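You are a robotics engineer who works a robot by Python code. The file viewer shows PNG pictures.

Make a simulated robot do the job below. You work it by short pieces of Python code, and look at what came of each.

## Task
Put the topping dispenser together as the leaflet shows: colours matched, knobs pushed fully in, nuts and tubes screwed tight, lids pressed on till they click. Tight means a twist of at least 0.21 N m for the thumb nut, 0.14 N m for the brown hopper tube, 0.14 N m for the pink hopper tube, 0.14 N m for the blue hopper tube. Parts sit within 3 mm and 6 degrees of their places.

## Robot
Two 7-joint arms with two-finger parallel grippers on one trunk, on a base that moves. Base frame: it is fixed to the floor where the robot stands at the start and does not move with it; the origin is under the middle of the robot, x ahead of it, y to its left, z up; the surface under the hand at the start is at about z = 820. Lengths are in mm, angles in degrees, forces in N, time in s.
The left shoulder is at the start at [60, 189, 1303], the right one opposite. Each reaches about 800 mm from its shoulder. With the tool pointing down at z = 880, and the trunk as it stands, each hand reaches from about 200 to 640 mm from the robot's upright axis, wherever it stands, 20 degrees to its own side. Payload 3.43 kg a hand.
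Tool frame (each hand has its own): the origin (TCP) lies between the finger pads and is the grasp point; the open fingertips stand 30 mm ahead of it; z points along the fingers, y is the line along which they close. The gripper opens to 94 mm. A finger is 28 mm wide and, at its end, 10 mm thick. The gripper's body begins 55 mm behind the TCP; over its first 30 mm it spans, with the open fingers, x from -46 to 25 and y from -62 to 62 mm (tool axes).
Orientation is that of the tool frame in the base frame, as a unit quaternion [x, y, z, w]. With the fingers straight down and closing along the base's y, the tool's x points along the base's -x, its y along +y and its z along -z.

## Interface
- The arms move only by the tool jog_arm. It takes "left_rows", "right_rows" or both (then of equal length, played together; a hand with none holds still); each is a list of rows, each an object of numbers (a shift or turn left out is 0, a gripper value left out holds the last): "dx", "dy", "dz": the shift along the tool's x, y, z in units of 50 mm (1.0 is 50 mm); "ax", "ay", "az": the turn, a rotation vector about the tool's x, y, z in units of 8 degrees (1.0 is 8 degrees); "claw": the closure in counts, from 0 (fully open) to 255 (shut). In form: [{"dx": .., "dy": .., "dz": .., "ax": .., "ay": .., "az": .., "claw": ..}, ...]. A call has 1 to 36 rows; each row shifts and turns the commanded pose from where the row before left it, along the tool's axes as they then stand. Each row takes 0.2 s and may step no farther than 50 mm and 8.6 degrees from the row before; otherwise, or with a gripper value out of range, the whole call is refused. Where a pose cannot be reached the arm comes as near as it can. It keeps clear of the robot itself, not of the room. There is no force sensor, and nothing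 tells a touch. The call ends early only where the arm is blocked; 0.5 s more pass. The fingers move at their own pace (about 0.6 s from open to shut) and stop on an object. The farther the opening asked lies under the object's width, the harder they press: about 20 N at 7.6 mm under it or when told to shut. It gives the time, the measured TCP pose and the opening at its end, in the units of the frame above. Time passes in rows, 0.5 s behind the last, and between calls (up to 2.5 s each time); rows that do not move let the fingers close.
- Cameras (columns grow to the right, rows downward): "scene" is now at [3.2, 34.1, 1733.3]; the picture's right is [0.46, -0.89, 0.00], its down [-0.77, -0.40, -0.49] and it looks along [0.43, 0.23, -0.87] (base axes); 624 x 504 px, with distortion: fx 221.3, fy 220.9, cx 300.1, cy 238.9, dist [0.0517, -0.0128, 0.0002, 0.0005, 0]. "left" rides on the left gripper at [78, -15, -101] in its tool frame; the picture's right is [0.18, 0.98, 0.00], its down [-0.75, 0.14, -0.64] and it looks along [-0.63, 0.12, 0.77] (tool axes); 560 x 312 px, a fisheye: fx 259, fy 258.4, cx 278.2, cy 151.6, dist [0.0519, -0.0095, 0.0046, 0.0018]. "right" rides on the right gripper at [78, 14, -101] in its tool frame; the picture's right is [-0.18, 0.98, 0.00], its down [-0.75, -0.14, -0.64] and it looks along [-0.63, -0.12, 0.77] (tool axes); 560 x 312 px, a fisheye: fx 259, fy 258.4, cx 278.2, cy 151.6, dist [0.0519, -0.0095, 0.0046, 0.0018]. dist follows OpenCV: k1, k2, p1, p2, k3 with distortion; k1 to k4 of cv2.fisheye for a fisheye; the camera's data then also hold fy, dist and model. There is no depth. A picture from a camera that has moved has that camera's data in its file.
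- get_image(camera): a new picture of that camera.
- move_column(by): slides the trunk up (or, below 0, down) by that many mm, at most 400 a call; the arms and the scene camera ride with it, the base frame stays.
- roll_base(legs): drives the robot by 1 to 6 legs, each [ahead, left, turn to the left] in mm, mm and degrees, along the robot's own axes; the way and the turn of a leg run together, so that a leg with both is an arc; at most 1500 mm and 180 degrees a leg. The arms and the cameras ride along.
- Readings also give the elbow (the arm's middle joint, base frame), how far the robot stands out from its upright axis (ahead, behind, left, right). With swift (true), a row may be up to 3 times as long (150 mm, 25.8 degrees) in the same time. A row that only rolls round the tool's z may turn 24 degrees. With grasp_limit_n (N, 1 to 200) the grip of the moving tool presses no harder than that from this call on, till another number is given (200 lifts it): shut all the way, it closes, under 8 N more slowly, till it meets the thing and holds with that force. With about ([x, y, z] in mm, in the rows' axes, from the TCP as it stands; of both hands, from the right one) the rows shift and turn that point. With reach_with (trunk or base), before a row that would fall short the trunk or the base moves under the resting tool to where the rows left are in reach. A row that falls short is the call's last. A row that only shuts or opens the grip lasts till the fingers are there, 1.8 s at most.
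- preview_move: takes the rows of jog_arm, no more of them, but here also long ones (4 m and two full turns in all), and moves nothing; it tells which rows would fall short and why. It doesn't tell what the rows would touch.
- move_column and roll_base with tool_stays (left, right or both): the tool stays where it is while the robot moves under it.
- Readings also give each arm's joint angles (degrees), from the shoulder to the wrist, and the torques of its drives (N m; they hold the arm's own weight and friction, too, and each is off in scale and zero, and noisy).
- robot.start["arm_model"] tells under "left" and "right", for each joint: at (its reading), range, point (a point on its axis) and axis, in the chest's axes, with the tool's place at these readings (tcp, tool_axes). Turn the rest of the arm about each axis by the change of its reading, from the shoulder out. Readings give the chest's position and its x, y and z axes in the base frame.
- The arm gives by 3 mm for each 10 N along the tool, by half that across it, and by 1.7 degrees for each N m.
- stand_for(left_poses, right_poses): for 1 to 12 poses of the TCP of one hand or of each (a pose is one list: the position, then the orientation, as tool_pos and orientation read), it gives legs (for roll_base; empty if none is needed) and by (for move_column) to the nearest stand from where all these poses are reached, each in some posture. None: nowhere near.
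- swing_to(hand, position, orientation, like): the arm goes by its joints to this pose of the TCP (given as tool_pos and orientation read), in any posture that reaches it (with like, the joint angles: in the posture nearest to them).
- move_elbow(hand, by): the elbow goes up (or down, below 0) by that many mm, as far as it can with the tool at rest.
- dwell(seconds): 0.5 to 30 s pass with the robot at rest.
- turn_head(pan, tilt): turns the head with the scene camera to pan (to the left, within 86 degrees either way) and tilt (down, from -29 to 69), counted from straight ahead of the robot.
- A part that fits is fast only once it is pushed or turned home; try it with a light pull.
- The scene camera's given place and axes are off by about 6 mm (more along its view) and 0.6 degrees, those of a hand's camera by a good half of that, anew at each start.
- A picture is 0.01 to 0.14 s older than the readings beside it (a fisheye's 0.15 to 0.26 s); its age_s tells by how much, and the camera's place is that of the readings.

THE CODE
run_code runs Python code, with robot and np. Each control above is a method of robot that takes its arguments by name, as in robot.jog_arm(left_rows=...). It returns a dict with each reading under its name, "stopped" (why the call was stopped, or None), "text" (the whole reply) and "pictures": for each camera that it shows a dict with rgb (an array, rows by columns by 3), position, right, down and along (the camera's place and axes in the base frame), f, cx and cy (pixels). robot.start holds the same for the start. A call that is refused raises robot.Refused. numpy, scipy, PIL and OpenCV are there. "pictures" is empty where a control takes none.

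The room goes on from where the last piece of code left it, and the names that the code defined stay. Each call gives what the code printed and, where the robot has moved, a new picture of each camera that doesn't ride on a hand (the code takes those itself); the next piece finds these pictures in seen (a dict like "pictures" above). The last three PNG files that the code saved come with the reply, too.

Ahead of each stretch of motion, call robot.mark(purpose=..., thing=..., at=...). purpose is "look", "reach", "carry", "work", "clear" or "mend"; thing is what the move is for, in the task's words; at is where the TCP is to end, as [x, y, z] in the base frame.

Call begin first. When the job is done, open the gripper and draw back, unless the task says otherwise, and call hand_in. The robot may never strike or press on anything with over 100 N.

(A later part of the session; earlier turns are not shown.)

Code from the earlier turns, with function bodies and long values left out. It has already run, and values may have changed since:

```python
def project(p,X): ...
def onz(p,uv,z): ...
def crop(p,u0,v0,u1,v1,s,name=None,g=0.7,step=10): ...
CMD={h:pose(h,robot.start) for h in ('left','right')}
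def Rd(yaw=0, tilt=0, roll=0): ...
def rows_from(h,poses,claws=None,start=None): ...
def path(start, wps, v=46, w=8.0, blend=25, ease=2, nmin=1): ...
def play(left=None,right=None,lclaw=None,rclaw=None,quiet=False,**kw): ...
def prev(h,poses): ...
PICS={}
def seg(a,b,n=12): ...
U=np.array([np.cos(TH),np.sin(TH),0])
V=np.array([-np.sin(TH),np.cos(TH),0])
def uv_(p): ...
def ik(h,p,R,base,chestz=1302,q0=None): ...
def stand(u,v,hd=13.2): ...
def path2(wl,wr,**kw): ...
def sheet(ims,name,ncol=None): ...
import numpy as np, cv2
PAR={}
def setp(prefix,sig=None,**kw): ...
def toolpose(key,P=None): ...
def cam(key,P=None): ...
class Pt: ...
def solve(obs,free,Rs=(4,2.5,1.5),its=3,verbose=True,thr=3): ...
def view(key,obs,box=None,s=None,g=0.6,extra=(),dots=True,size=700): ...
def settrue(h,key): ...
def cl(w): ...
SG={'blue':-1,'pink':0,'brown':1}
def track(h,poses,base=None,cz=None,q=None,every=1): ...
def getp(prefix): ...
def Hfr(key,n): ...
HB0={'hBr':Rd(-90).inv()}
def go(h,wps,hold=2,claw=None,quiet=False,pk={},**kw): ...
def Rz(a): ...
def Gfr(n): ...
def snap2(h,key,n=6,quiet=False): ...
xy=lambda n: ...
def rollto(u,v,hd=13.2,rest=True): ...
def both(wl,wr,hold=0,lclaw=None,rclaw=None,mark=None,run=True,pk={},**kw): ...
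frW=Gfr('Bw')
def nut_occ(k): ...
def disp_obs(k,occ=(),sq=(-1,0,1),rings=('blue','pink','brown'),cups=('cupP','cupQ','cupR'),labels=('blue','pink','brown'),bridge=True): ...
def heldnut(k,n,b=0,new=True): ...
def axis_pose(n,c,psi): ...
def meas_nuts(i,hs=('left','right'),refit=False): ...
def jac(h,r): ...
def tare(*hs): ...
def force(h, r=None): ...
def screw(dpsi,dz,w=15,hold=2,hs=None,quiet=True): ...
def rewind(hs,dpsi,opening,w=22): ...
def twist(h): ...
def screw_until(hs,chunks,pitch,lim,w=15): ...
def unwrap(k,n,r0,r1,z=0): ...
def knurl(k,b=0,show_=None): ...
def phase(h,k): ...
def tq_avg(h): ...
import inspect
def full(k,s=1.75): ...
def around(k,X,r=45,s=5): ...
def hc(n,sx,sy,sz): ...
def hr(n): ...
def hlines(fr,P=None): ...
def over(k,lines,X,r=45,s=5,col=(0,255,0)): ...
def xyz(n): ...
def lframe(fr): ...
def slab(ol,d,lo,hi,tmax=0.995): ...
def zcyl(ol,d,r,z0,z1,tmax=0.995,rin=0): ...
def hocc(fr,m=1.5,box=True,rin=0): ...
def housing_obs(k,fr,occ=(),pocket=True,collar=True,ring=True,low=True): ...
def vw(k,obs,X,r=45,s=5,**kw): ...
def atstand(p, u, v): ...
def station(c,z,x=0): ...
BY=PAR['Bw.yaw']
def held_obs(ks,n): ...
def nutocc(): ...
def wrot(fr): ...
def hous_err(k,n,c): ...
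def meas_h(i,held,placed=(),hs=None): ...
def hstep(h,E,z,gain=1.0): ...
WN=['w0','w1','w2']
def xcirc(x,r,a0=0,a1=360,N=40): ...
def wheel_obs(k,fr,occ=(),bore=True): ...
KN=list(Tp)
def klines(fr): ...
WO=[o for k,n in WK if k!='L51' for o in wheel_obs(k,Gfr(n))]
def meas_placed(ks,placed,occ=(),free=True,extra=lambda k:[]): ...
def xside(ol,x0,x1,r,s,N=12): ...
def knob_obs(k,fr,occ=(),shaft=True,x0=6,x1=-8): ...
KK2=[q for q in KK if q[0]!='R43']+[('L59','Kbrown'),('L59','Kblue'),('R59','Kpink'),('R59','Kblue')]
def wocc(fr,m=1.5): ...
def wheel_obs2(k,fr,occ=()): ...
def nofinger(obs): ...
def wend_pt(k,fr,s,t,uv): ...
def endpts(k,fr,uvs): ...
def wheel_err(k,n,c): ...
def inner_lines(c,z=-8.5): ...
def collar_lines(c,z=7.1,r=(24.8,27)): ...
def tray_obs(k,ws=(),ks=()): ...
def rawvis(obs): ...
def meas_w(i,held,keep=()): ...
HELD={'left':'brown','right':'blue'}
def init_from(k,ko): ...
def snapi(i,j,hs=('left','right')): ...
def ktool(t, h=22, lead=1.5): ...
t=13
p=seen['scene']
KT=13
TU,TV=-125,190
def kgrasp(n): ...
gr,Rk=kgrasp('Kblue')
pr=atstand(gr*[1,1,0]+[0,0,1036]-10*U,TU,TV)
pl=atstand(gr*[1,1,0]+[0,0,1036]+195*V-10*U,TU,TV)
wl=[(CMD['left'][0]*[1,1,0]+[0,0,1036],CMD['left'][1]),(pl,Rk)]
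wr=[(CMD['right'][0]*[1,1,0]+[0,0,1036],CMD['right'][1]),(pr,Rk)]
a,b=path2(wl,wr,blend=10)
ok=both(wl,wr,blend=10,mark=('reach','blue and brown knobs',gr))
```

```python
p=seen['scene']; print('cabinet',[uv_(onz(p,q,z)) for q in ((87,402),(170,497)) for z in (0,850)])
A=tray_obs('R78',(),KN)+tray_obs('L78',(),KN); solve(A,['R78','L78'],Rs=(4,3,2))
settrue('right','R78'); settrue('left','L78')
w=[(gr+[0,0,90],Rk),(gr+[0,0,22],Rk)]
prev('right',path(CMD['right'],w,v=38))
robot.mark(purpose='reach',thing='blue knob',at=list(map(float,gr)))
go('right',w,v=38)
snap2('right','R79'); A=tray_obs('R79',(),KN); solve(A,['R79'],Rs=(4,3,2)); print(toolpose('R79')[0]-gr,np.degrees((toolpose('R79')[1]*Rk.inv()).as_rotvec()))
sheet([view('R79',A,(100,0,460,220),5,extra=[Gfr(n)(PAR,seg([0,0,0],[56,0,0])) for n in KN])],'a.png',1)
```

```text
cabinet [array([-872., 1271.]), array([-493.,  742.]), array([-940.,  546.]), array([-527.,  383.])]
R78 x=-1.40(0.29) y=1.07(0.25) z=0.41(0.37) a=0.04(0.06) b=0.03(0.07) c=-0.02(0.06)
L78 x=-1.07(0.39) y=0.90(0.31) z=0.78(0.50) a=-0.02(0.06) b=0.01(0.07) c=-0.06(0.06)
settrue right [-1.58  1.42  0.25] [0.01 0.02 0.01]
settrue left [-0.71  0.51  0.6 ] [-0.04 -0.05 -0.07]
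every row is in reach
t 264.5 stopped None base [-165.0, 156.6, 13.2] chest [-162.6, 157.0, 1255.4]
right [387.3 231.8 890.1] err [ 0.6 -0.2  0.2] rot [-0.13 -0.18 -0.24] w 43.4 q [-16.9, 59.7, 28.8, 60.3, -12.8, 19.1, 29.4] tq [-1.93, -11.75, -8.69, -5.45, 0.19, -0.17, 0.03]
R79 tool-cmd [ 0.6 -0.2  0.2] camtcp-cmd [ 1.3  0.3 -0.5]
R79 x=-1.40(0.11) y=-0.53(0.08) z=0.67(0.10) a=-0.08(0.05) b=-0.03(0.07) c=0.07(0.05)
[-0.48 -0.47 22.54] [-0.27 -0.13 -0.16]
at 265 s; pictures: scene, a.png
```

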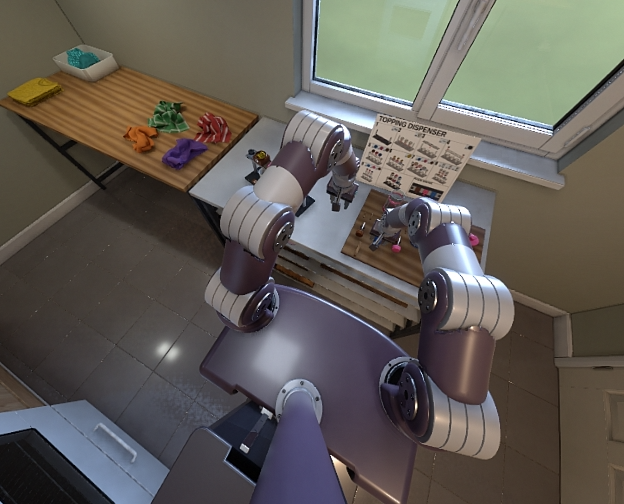

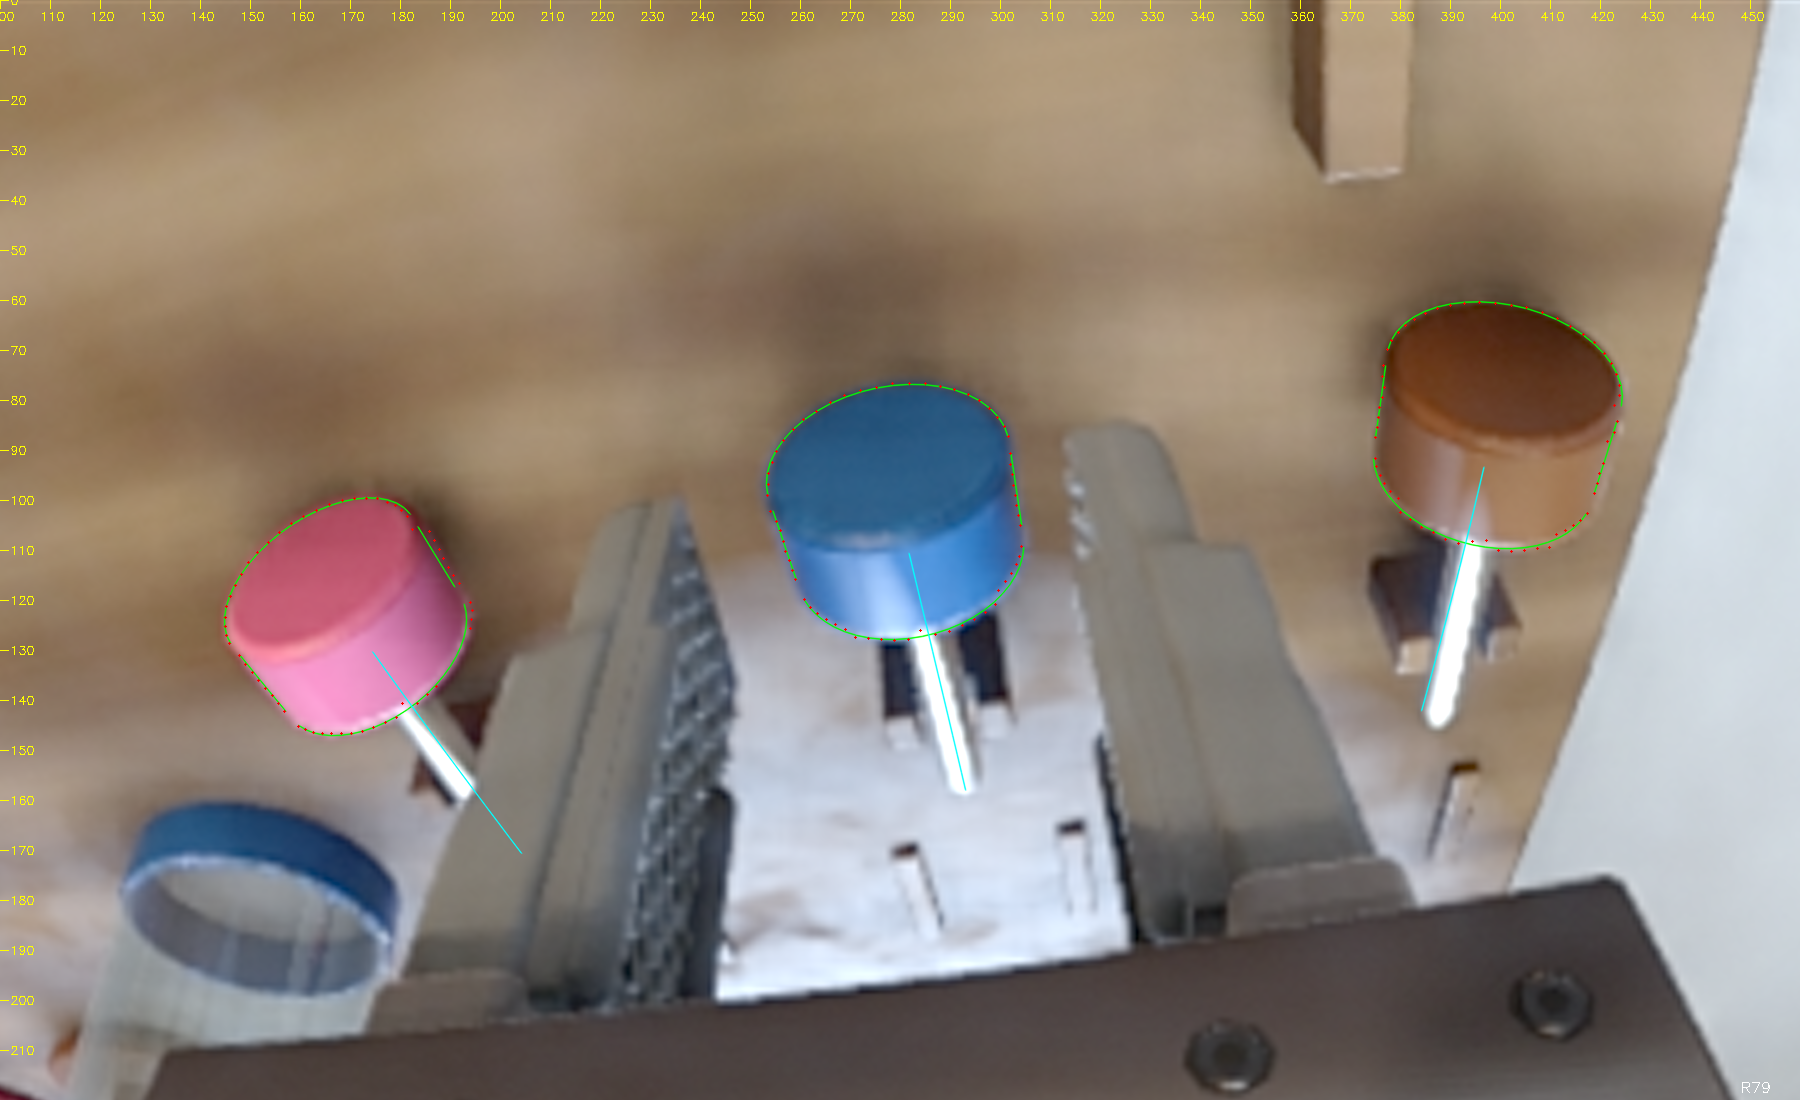

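```python
TK=[('R70','Kblue'),('R60','Kpink'),('L72','Kbrown'),('L60','Kbrown'),('L60','Kblue'),('R79','Kblue'),('R79','Kbrown'),('L17','Kpink')]
ims=[]
for k,n in TK:
    u,v=project(cam(k),Gfr(n)(PAR,[[54,0,0]])[0]); ims.append(crop(PICS[k],int(u-12),int(v-12),int(u+12),int(v+12),20,step=2))
sheet(ims,'a.png',4)
ims=[]
for k,n in TK[:4]:
    u,v=project(cam(k),Gfr(n)(PAR,[[0,0,0]])[0]); ims.append(over(k,klines(Gfr(n))+[Gfr(n)(PAR,xcirc(0,5,0,359))],xyz(n),30,8))
sheet(ims,'b.png',4)
```

```text
at 265 s; pictures: a.png, b.png
```

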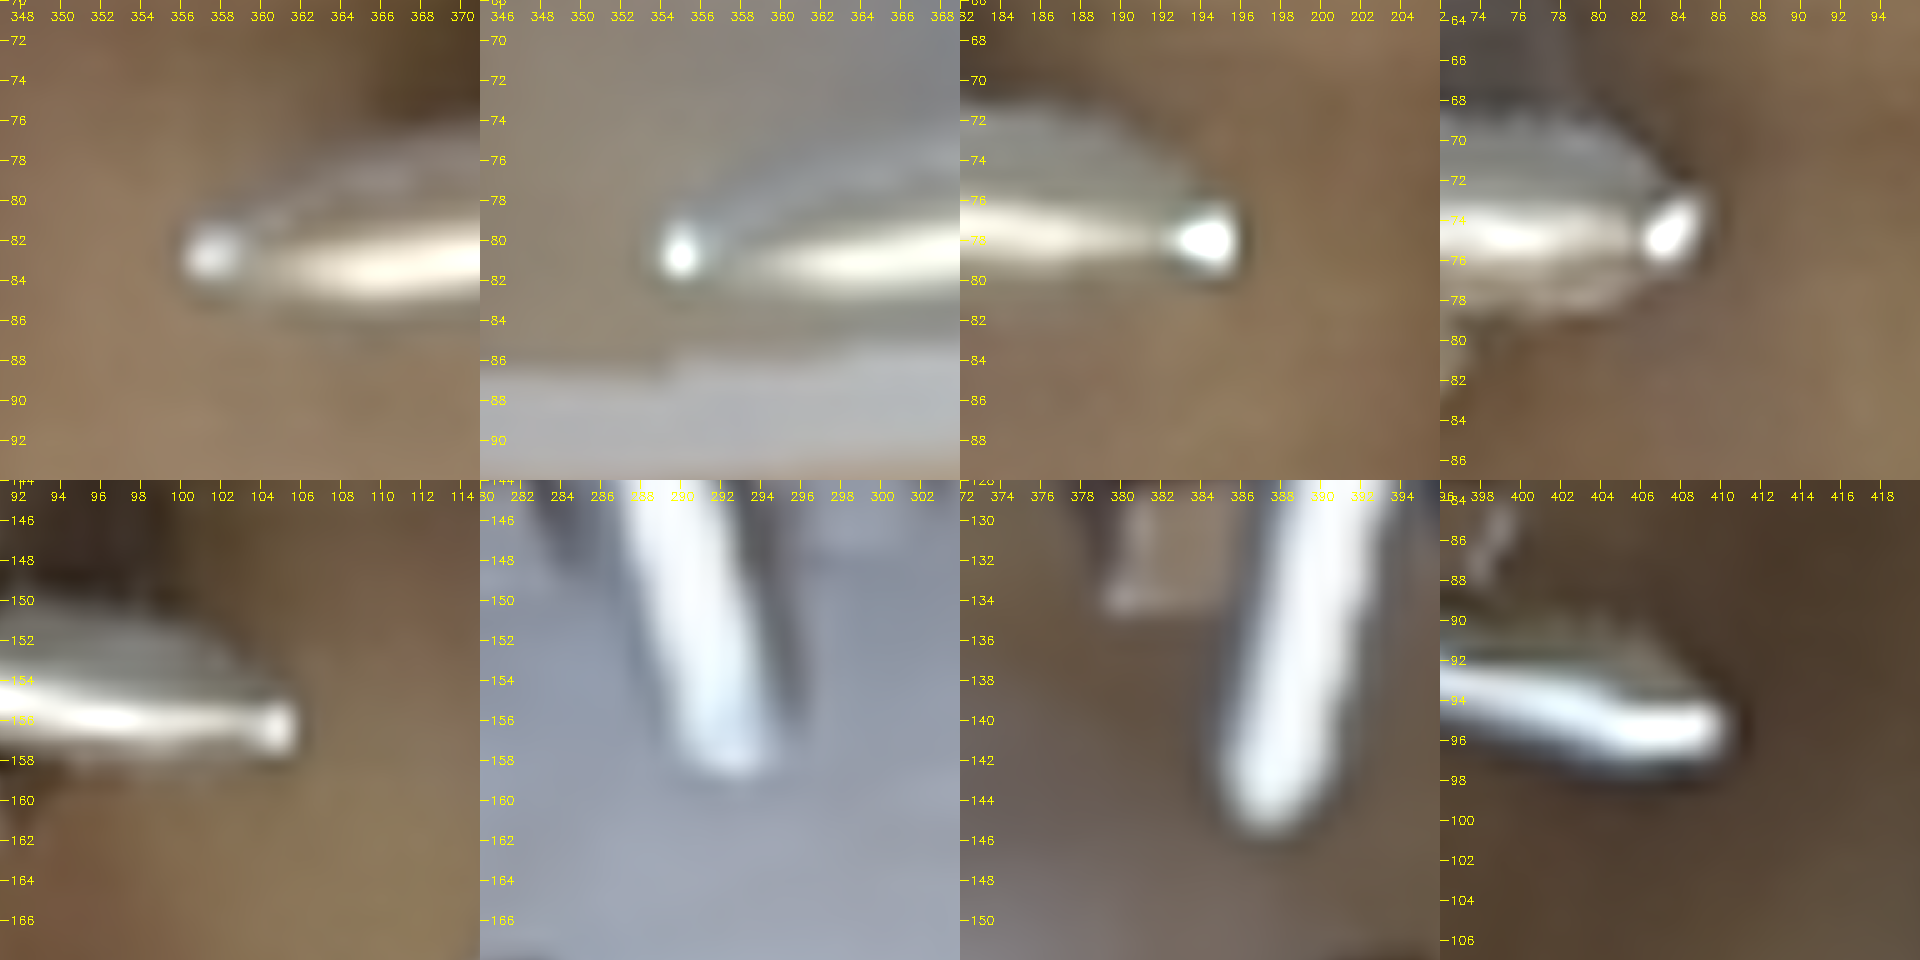

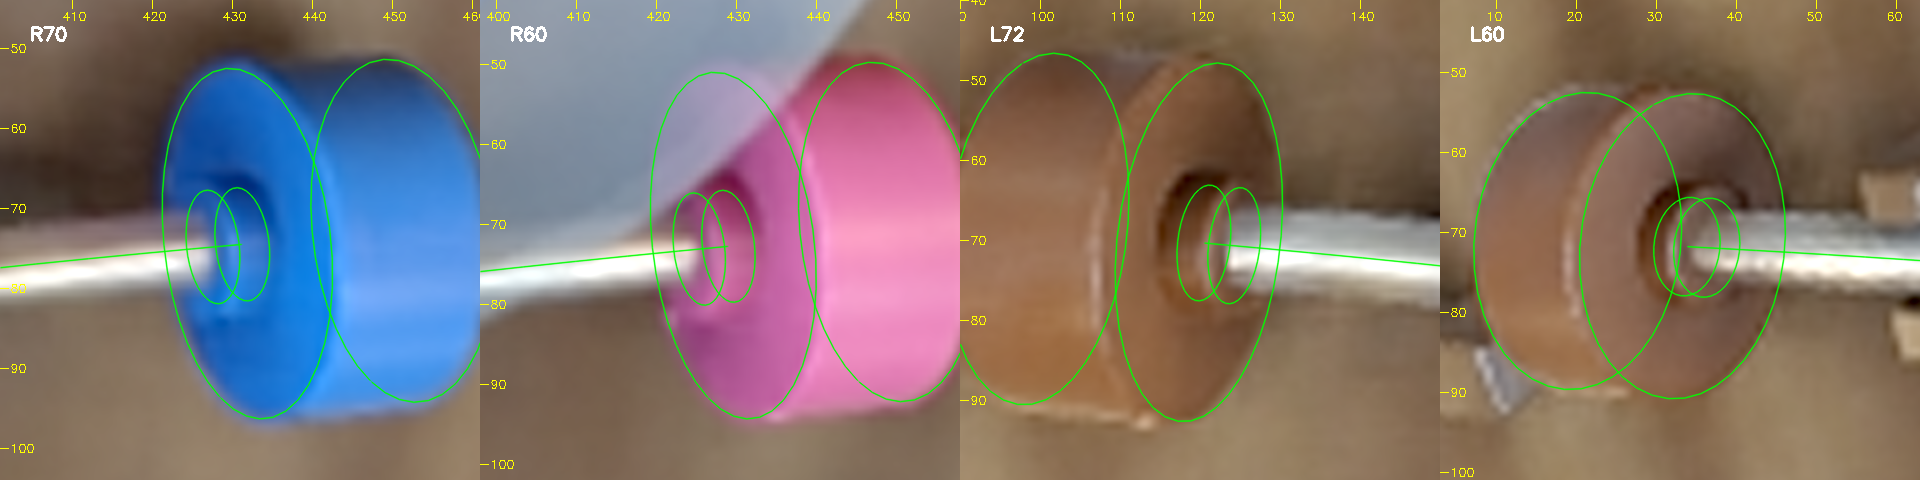

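```python
src=inspect.getsource(knob_obs).replace("xcirc(val(P,x),P['Km.r'],","xcirc(val(P,x),P['Km.r'] if x==0 else P['Km.r2'],").replace("xside(ol,mul('Km.t',-1),0,'Km.r',s,8)","xside(ol,lambda P:1.5-P['Km.t'],0,'Km.r',s,8)")
exec(src); setp('Km',r=(16,1),r2=(15.2,1),t=(16,1),rs=(3.3,0.2))
tips=[(356.8,82.4),(354.4,80.4),(195.3,77.7),(84.3,74.2),(105.2,156.1),(293.1,158.2),(387.3,144.7),(409.8,95.2)]
def tipf(fr): return lambda P,o=None: fr(P,[[P['Km.L'],0,0]])[0]
KP2=[Pt(k,tipf(Gfr(n)),uv,0.35) for (k,n),uv in zip(TK,tips)]
for n in KN: setp(n,b=(0,1.5))
KS={'R60':(('w0','w1'),('Kpink','Kblue')),'L60':(('w2',),('Kbrown','Kblue')),'R70':(('w1','w2'),('Kblue','Kbrown')),'L72':(('w2',),('Kblue','Kbrown')),'R79':((),KN),'R78':((),KN),'R69':(('w1','w2'),('Kblue','Kbrown')),'L59':(('w2','w1'),('Kbrown','Kblue')),'R59':(('w0','w1','w2'),('Kpink','Kblue'))}
B=[o for k,(w_,k_) in KS.items() for o in tray_obs(k,w_,k_)]+housing_obs('L60',Gfr('Hpink'))+housing_obs('L59',Gfr('Hpink'))
KO=[o for k,n in KK2 if k not in KS for o in knob_obs(k,Gfr(n),shaft=False)]
solve(B+KO+KP2+WO,list(KS)+KN+WN+['Km.r','Km.r2','Km.t','Km.L'],Rs=(2,1.5),verbose=False)
for n in KN+['Km']: print(n,getp(n))
gr,Rk=xyz('Kblue')*[1,1,0]+[0,0,845.9]+Rz(12.7).apply(ktool(KT,lead=2)),Rd(12.7,KT); print(toolpose('R79')[0]-gr)
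settrue('right','R79')
go('right',[(gr,Rk)],v=11,ease=0,hold=1,quiet=True); r=play(right=[CMD['right']],rclaw=[255]); snap2('right','R80')
sheet([crop(PICS['R80'],200,60,380,210,6)],'a.png')
```

```text
Kpink x=423.31 y=157.88 z=846.26 yaw=13.06 a=0.00 b=0.62
Kblue x=405.26 y=236.20 z=845.78 yaw=13.05 a=0.00 b=0.18
Kbrown x=387.06 y=314.14 z=845.32 yaw=12.70 a=0.00 b=1.16
Km r=15.65 t=16.62 L=55.64 rs=3.30 rn=5.00 ln=3.00 r2=15.13
[-0.76 -0.58 22.56]
settrue right [-0.4  -0.48  0.56] [-0.24 -0.11 -0.2 ]
t 266.1 stopped None base [-165.0, 156.6, 13.2] chest [-162.5, 157.0, 1255.3]
right [389.  233.2 867.7] err [ 1.9  1.1 -0.2] rot [0.11 0.31 0.25] w 30.7 q [-16.6, 64.2, 27.6, 57.4, -10.9, 18.7, 27.0] tq [-2.03, -11.14, -8.91, -5.67, 0.24, -0.05, -0.04]
R80 tool-cmd [ 1.9  1.1 -0.2] camtcp-cmd [ 2.6  1.  -0.5]
at 266 s; pictures: scene, a.png
```

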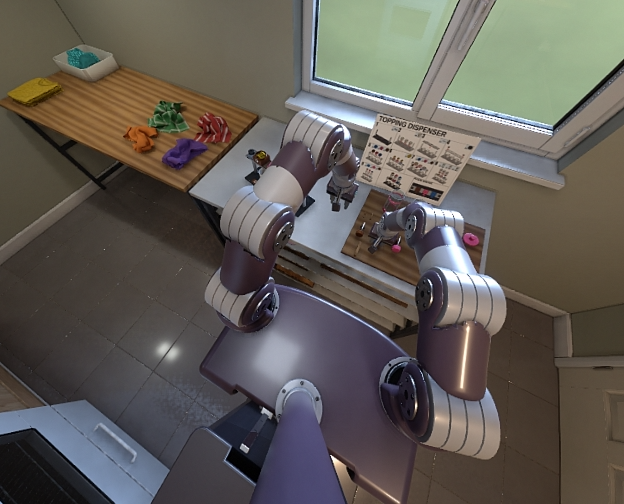

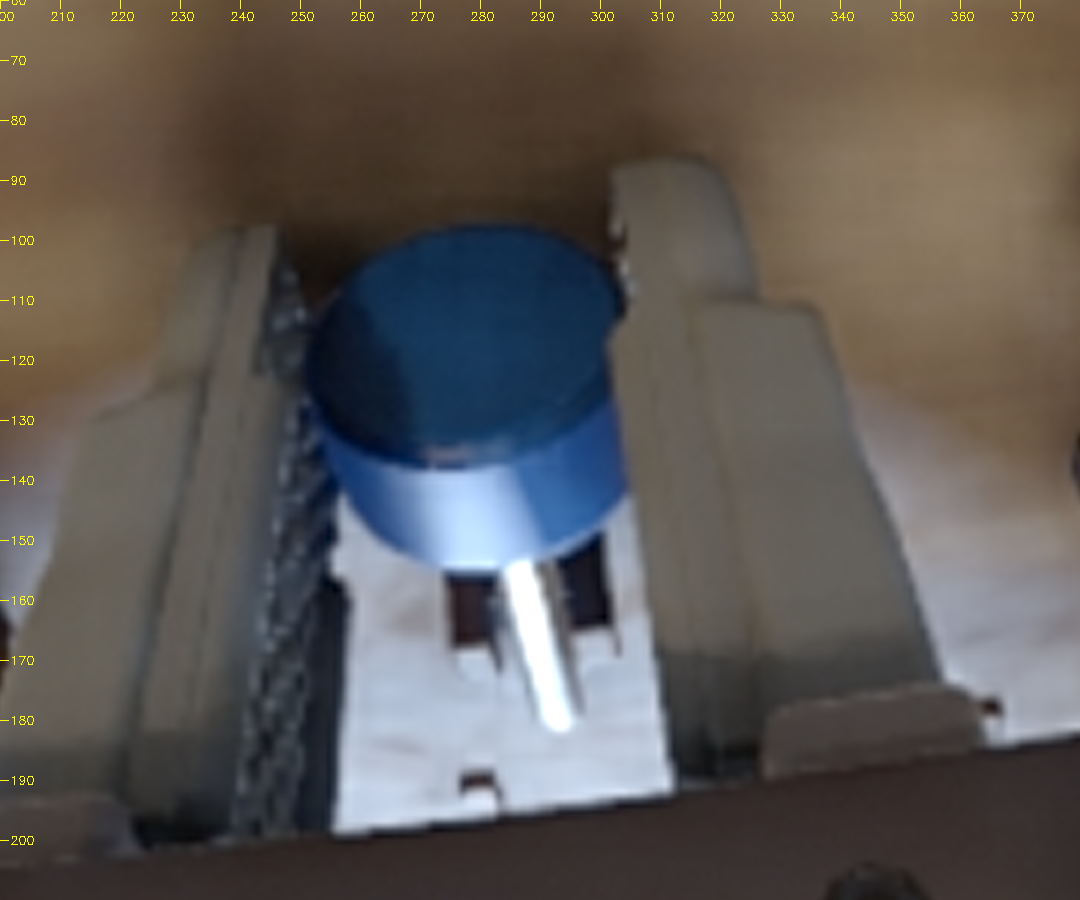

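```python
KU,KV=-60,690
def kpre(c,gap,dz=0): return Gfr('W'+c)(PAR,[[-28.1-gap-55.6,0,-8.5+dz]])[0]+Rz(BY).apply(ktool(KT,lead=2)), Rd(BY,KT)
p,R=kpre('blue',20,42); pr=atstand(p,KU,KV)
b=path(CMD['right'],[(gr+[0,0,70],Rk),(pr,R)],v=40,blend=30)
gl=xyz('Kbrown')*[1,1,0]+[0,0,845.7]+Rz(12.7).apply(ktool(KT,lead=2))
a=[CMD['left']]*4+path(CMD['left'],[(gl+[0,0,85],Rk),(gl+[0,0,22],Rk)],v=36,blend=30)
n=max(len(a),len(b))+2; a+=[a[-1]]*(n-len(a)); b+=[b[-1]]*(n-len(b))
for x,y in zip(a,b): print(uv_(x[0]),round(x[0][2]),uv_(y[0]),round(y[0][2]),round(np.linalg.norm((x[0]-y[0])[:2])))
track('right',b,every=3)
t=robot.preview_move(left_rows=rows_from('left',a),right_rows=rows_from('right',b))['text']; print(t)
```

```text
[418. 332.] 1036 [430. 138.] 881 195
[418. 332.] 1036 [430. 138.] 906 195
[418. 332.] 1036 [421. 135.] 940 197
[418. 332.] 1036 [395. 128.] 964 205
[419. 323.] 1029 [365. 120.] 986 210
[421. 305.] 1016 [335. 112.] 1009 211
[424. 277.] 996 [315. 107.] 1024 202
[427. 250.] 976 [305. 104.] 1031 190
[429. 226.] 954 [305. 104.] 1031 174
[430. 218.] 924 [305. 104.] 1031 169
[430. 218.] 901 [305. 104.] 1031 169
[430. 218.] 890 [305. 104.] 1031 169
[430. 218.] 890 [305. 104.] 1031 169
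[430. 218.] 890 [305. 104.] 1031 169
0 [387. 232. 881.] [-17.  62.  28.  59. -12.  19.  29.] 0.0
3 [355. 215. 964.] [-18.  42.  33.  75. -16.  18.  36.] 0.0
6 [ 282.  176. 1024.] [-19.  18.  44.  92. -25.  16.  55.] 0.0
9 [ 273.  171. 1031.] [-19.  15.  45.  94. -26.  16.  57.] 0.0
12 [ 273.  171. 1031.] [-19.  15.  45.  94. -26.  16.  57.] 0.0
13 [ 273.  171. 1031.] [-19.  15.  45.  94. -26.  16.  57.] 0.0
every row is in reach
at 266 s; pictures: scene
```

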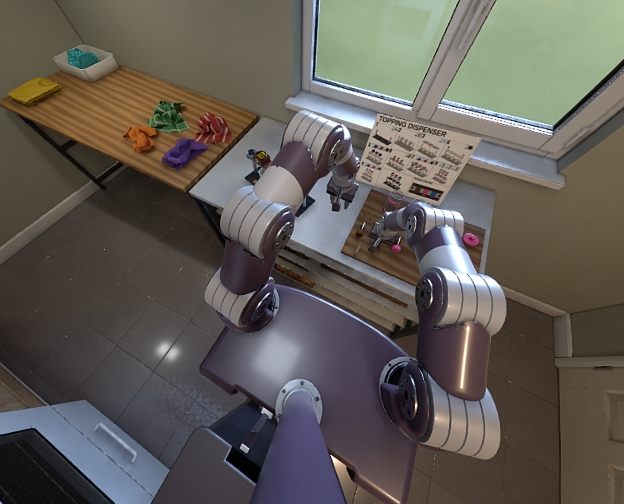

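```python
robot.mark(purpose='reach',thing='brown knob',at=list(map(float,gl)))
r=play(left=a,right=b)
snap2('left','L81'); snap2('right','R81'); A=tray_obs('L81',(),('Kpink','Kbrown')); solve(A,['L81'],Rs=(4,3,2)); print(toolpose('L81')[0]-gl,np.degrees((toolpose('L81')[1]*Rk.inv()).as_rotvec()))
sheet([view('L81',A,(60,0,360,220),4,extra=[Gfr(n)(PAR,seg([0,0,0],[55.6,0,0])) for n in ('Kpink','Kbrown')]),crop(PICS['R81'],200,60,380,210,4)],'a.png')
```

```text
t 269.2 stopped None base [-165.0, 156.6, 13.2] chest [-162.9, 156.2, 1255.3]
left [368.8 309.  887.7] err [-0.1 -1.  -2. ] rot [0.03 0.06 0.14] w 43.7 q [-20.0, 62.0, 27.4, 57.3, -11.7, 21.4, 29.9] tq [0.13, -15.6, -9.31, -4.26, 0.0, -0.33, 0.05]
right [ 274.   169.8 1031.3] err [ 0.8 -1.2  0. ] rot [0.34 0.03 0.39] w 30.7 q [-18.9, 14.1, 45.2, 94.9, -24.7, 16.0, 55.4] tq [-2.23, -6.72, -8.57, -5.2, 0.13, 0.02, 0.02]
L81 tool-cmd [-0.1 -1.  -2. ] camtcp-cmd [ 2.1 -1.1 -1.2]
R81 tool-cmd [ 0.8 -1.2  0. ] camtcp-cmd [ 1.2 -1.  -1.3]
L81 x=-1.57(0.14) y=-0.23(0.10) z=0.87(0.16) a=-0.08(0.05) b=-0.01(0.07) c=0.10(0.05)
[-0.58 -1.32 21.29] [-0.12  0.12  0.21]
at 269 s; pictures: scene
```

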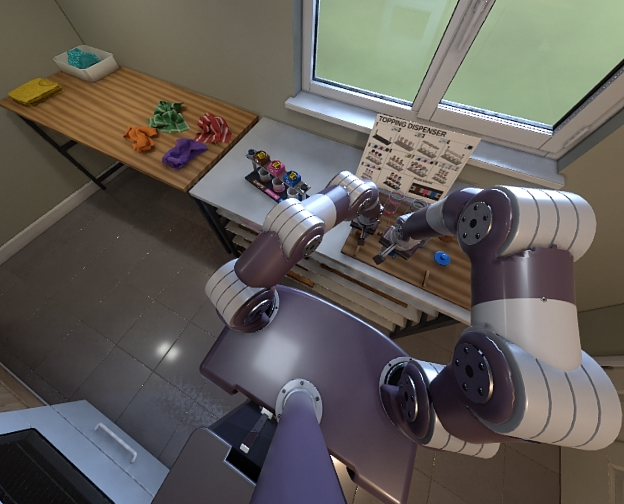

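```python
sheet([view('L81',A,(60,0,360,220),3.2,extra=[Gfr(n)(PAR,seg([0,0,0],[55.6,0,0])) for n in ('Kpink','Kbrown')]),crop(PICS['R81'],200,60,380,210,4.6)],'a.png')
```

```text
at 269 s; pictures: a.png
```

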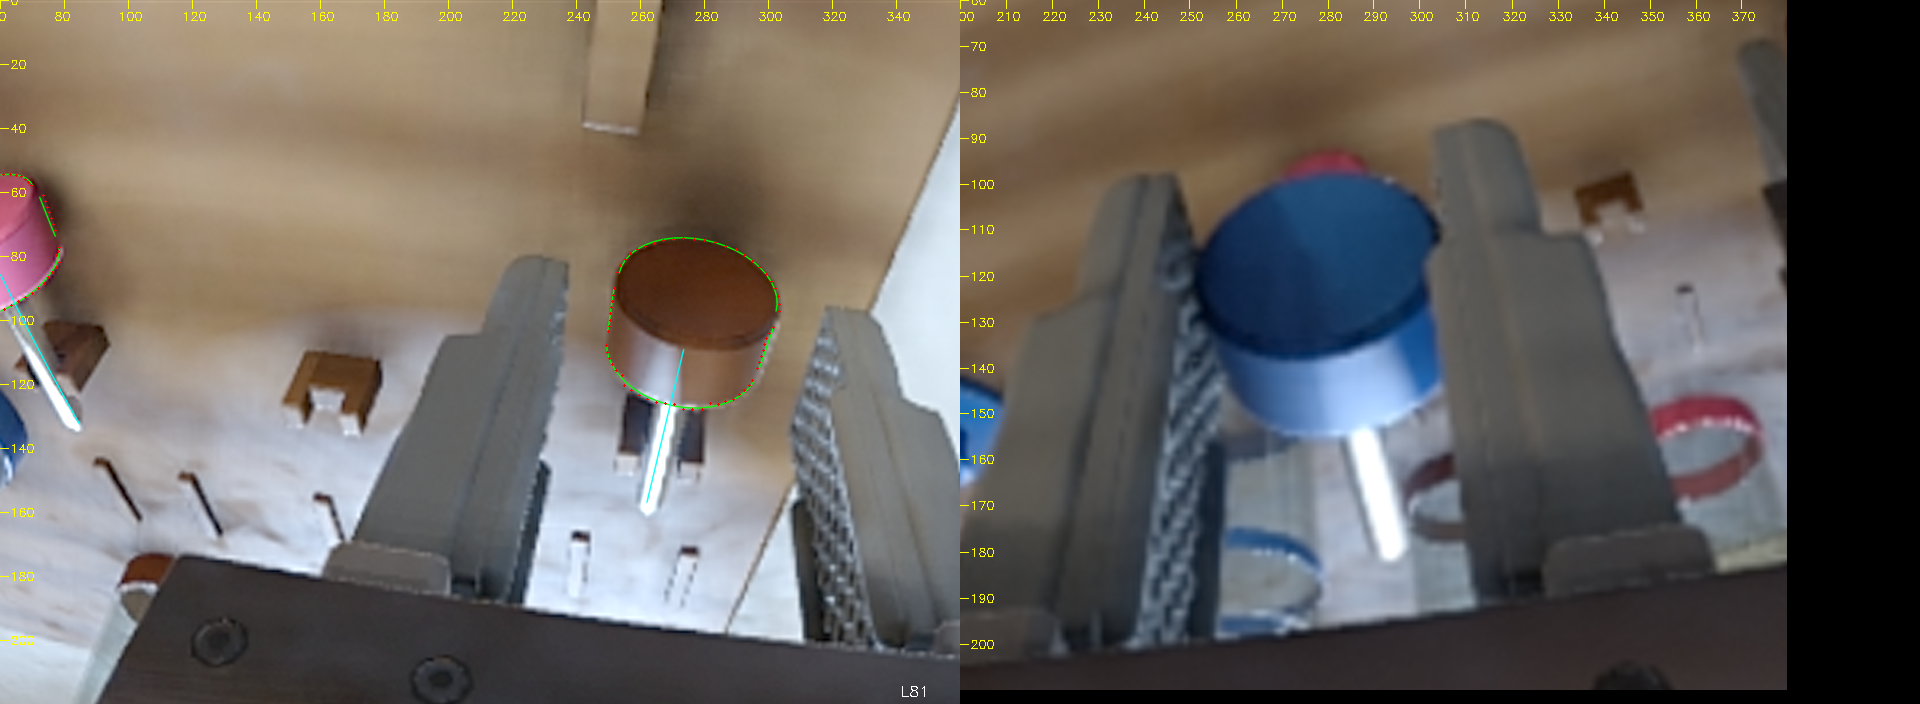

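```python
settrue('left','L81')
go('left',[(gl,Rk)],v=11,ease=0,hold=1,quiet=True); r=play(left=[CMD['left']],lclaw=[255]); snap2('left','L82')
p,R=kpre('brown',20,42); pl=atstand(p,KU,KV)
w=[(gl+[0,0,70],Rk),(pl,R)]; ps=path(CMD['left'],w,v=40,blend=30); track('left',ps,every=3)
if 29<r['left_gripper_width']<33 and 'every row' in prev('left',ps)['text']:
    robot.mark(purpose='carry',thing='brown and blue knobs',at=list(map(float,kpre('brown',3)[0])))
    r=play(left=ps)
    if not r['stopped']:
        rollto(KU,KV); snap2('left','L83'); snap2('right','R83')
        sheet([full('L83'),full('R83')],'a.png')
```

```text
settrue left [-0.58 -1.32 -0.71] [-0.12  0.12  0.21]
t 270.6 stopped None base [-165.0, 156.6, 13.2] chest [-162.8, 156.2, 1255.4]
left [369.9 310.4 867.1] err [ 1.   0.4 -0.6] rot [ 0.22 -0.02 -0.43] w 30.8 q [-19.9, 65.9, 27.0, 54.5, -12.7, 20.6, 30.3] tq [0.03, -15.46, -9.25, -4.09, -0.01, -0.28, 0.06]
L82 tool-cmd [ 1.   0.4 -0.6] camtcp-cmd [ 3.  -1.2 -0.5]
0 [369. 310. 880.] [-20.  64.  27.  56. -12.  21.  29.] 0.0
3 [345. 324. 962.] [-18.  46.  31.  71.  -9.  20.  22.] 0.0
6 [ 282.  358. 1024.] [-12.  26.  35.  90.   0.  15.  -1.] 0.0
7 [ 274.  363. 1031.] [-12.  24.  36.  92.   2.  15.  -4.] 0.0
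every row is in reach
t 272.7 stopped None base [-165.0, 156.6, 13.2] chest [-163.3, 156.3, 1255.3]
left [ 273.5  365.3 1030.1] err [-0.4  2.4 -1.3] rot [ 0.27 -0.1   0.04] w 30.8 q [-12.1, 23.6, 35.4, 92.4, 0.2, 15.3, -1.8] tq [0.21, -11.56, -9.12, -3.78, 0.09, -0.37, 0.06]
at [-125.  190.] heading 13.39
t 276.3 stopped None base [-215.7, 657.6, 13.5] chest [-213.4, 657.7, 1254.7]
left [ 224.1  864.5 1030.4] err [0. 0. 0.] rot [0. 0. 0.] w 30.8 q [-12.1, 23.6, 35.4, 92.5, 0.2, 15.3, -1.6] tq [-0.1, -11.7, -8.92, -3.91, -0.06, -0.36, 0.13]
right [ 222.7  671.7 1030.5] err [0. 0. 0.] rot [0. 0. 0.] w 30.7 q [-18.8, 14.3, 45.2, 94.8, -24.7, 16.0, 55.4] tq [-2.05, -7.27, -8.42, -4.87, 0.2, -0.11, -0.02]
at [-60. 689.] heading 13.37
L83 tool-cmd [0. 0. 0.] camtcp-cmd [ 1.7  0.7 -0.1]
R83 tool-cmd [0. 0. 0.] camtcp-cmd [1.8 0.5 0.1]
at 276 s; pictures: scene, a.png
```

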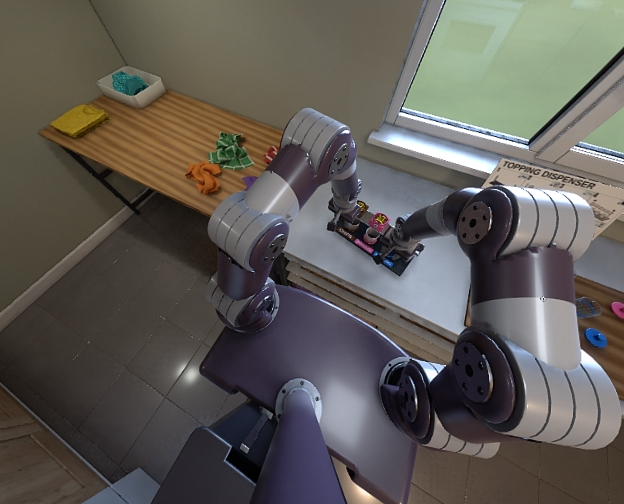

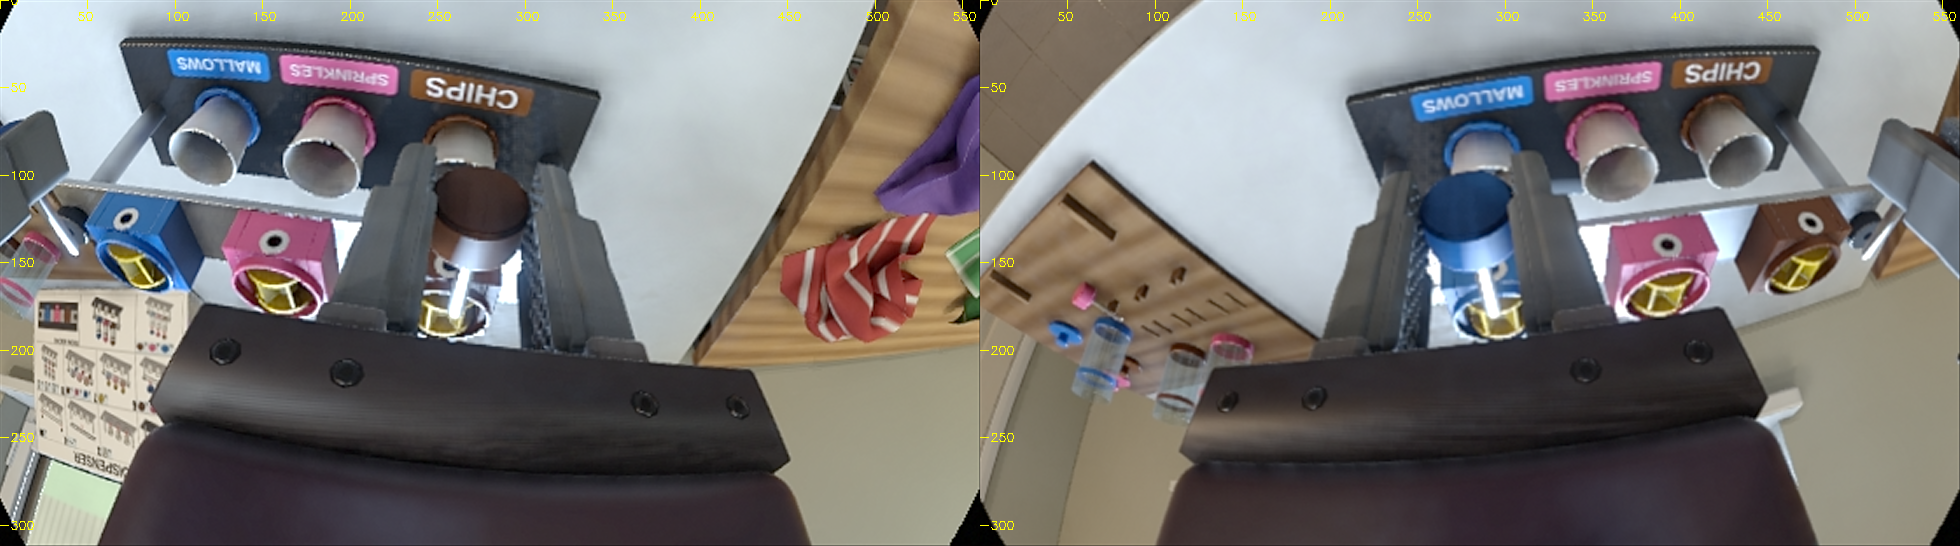

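```python
for n in ('kl','kr','kp'):
    HB0[n]=Rd(0,KT).inv(); c=Rd(0,KT).inv().apply(-ktool(KT,lead=2)); setp(n,x=(c[0],2),y=(0,0.7),z=(c[2],1.2),a=(0,0.01),b=(0,1),c=(0,0.7))
O1=[o for k in ('L82','L83') for o in knob_obs(k,Hfr(k,'kl'),shaft=False)]+[o for k in ('R80','R81','R83') for o in knob_obs(k,Hfr(k,'kr'),shaft=False)]
solve(O1,['kl','kr'],Rs=(4,3,2,1.5))
def kocc(fr,m=2):
    def f(o,X):
        O,M=lframe(fr); ol=(M@(o-O))[[1,2,0]]; d=((X-o)@M.T)[:,[1,2,0]]; return zcyl(ol,d,16+m,-17-m,m)|zcyl(ol,d,3.3+m,0,56+m)
    return f
def inwheel(c): return wocc(lambda P,X:Gfr('W'+c)(P,np.array(X,float)+[0,0,-8.5]),1)
def scene_obs(k,occ=(),placed=('brown','pink','blue'),pocket=False):
    occ=list(occ); O=disp_obs(k,nutocc()+occ+[hocc(Gfr('W'+c),3) for c in placed]+[inwheel(c) for c in placed],sq=())
    for c in placed: O+=housing_obs(k,Gfr('W'+c),occ=occ+[hocc(Gfr('W'+c2),2) for c2 in placed if c2!=c]+[inwheel(c2) for c2 in placed],pocket=pocket)
    return O
def meas_k(i,held,free=False):
    ks={h:h[0].upper()+str(i) for h in held}; A=[]
    occ=[kocc(Hfr(ks[h],KH[h])) for h in held]
    for h,k in ks.items():
        O=scene_obs(k,occ+KOCC); solve(O,[k],Rs=(4,3,2),verbose=False); PICS[k]['obs']=O; A+=O
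    solve(A,list(ks.values())+(['Wbrown','Wpink','Wblue'] if free else []),Rs=(2,1.5),verbose=False)
    for c in ('brown','pink','blue'):
        O,M=lframe(frW); print(c,'off hole',np.round(M@(xyz('W'+c)-O)-[0,SG[c]*PAR['Bm.pitch'],0],2),'yaw',round(PAR['W'+c+'.yaw']-BY,2))
    ex=[Hfr(ks[h],KH[h])(PAR,seg([0,0,0],[PAR['Km.L'],0,0])) for h in held]
    sheet([view(k,PICS[k]['obs'],(0,20,560,210),3.4,extra=ex) for k in ks.values()],'a.png',1)
    return {h:knob_err(ks[h],KH[h],held[h]) for h in held}
def knob_err(k,n,c):
    fr=Hfr(k,n); O,M=lframe(Gfr('W'+c)); hole=np.array([-PAR['Hm.hx'],0,PAR['Hm.zr']]); X=fr(PAR,np.array([[PAR['Km.L'],0,0],[0,0,0]])); e=M@(X[0]-O)-hole; eh=M@(X[1]-O)-hole
    ax=(e-eh)/np.linalg.norm(e-eh); rv=np.degrees([0,-ax[2],ax[1]]); print(k,c,'tip-hole',np.round(e,2),'head',np.round(eh,2),'rot',np.round(rv,2),'true-cmd',np.round(toolpose(k)[0]-PICS[k]['cmd'][0],2)); return e,rv,X[0]
KH={'left':'kl','right':'kr'}; KOCC=[]
E=meas_k(83,HELD,free=True)
def tipzoom(ks,frs,r=12):
    ims=[]
    for k,fr in zip(ks,frs):
        X=fr(PAR,[[PAR['Km.L'],0,0]])[0]; u,v=project(cam(k),X); u0,v0=int(u-r),int(v-r); s=240//r; im=crop(PICS[k],u0,v0,u0+2*r,v0+2*r,s,step=2 if r<15 else 5,g=0.9)
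        q=(project(cam(k),fr(PAR,seg([30,0,0],[PAR['Km.L'],0,0])))-[u0,v0])*s; cv2.polylines(im,[np.round(q).astype(np.int32)],False,(255,0,0),1); ims.append(im)
    return ims
sheet(tipzoom(['L82','L83','R83'],[Hfr('L82','kl'),Hfr('L83','kl'),Hfr('L83','kl')])+tipzoom(['R81','R83','L83'],[Hfr('R81','kr'),Hfr('R83','kr'),Hfr('R83','kr')]),'b.png',3)
```

```text
kl x=-12.73(0.21) y=0.19(0.12) z=25.03(0.38) a=0.00(0.01) b=0.95(0.73) c=0.02(0.64)
kr x=-12.84(0.20) y=-0.04(0.11) z=25.75(0.36) a=0.00(0.01) b=0.24(0.68) c=0.16(0.62)
brown off hole [ 0.13  0.72 28.01] yaw 0.21
pink off hole [ 1.27  0.68 27.86] yaw -0.54
blue off hole [-0.03 -0.6  27.8 ] yaw 0.2
L83 brown tip-hole [-20.02   2.62  40.27] head [-75.66   2.6   40.98] rot [0.   0.73 0.01] true-cmd [-0.34  2.32 -0.15]
R83 blue tip-hole [-18.96  -0.01  39.04] head [-74.6   -0.09  39.32] rot [0.   0.29 0.08] true-cmd [ 0.6   0.79 -1.25]
at 276 s; pictures: a.png, b.png
```

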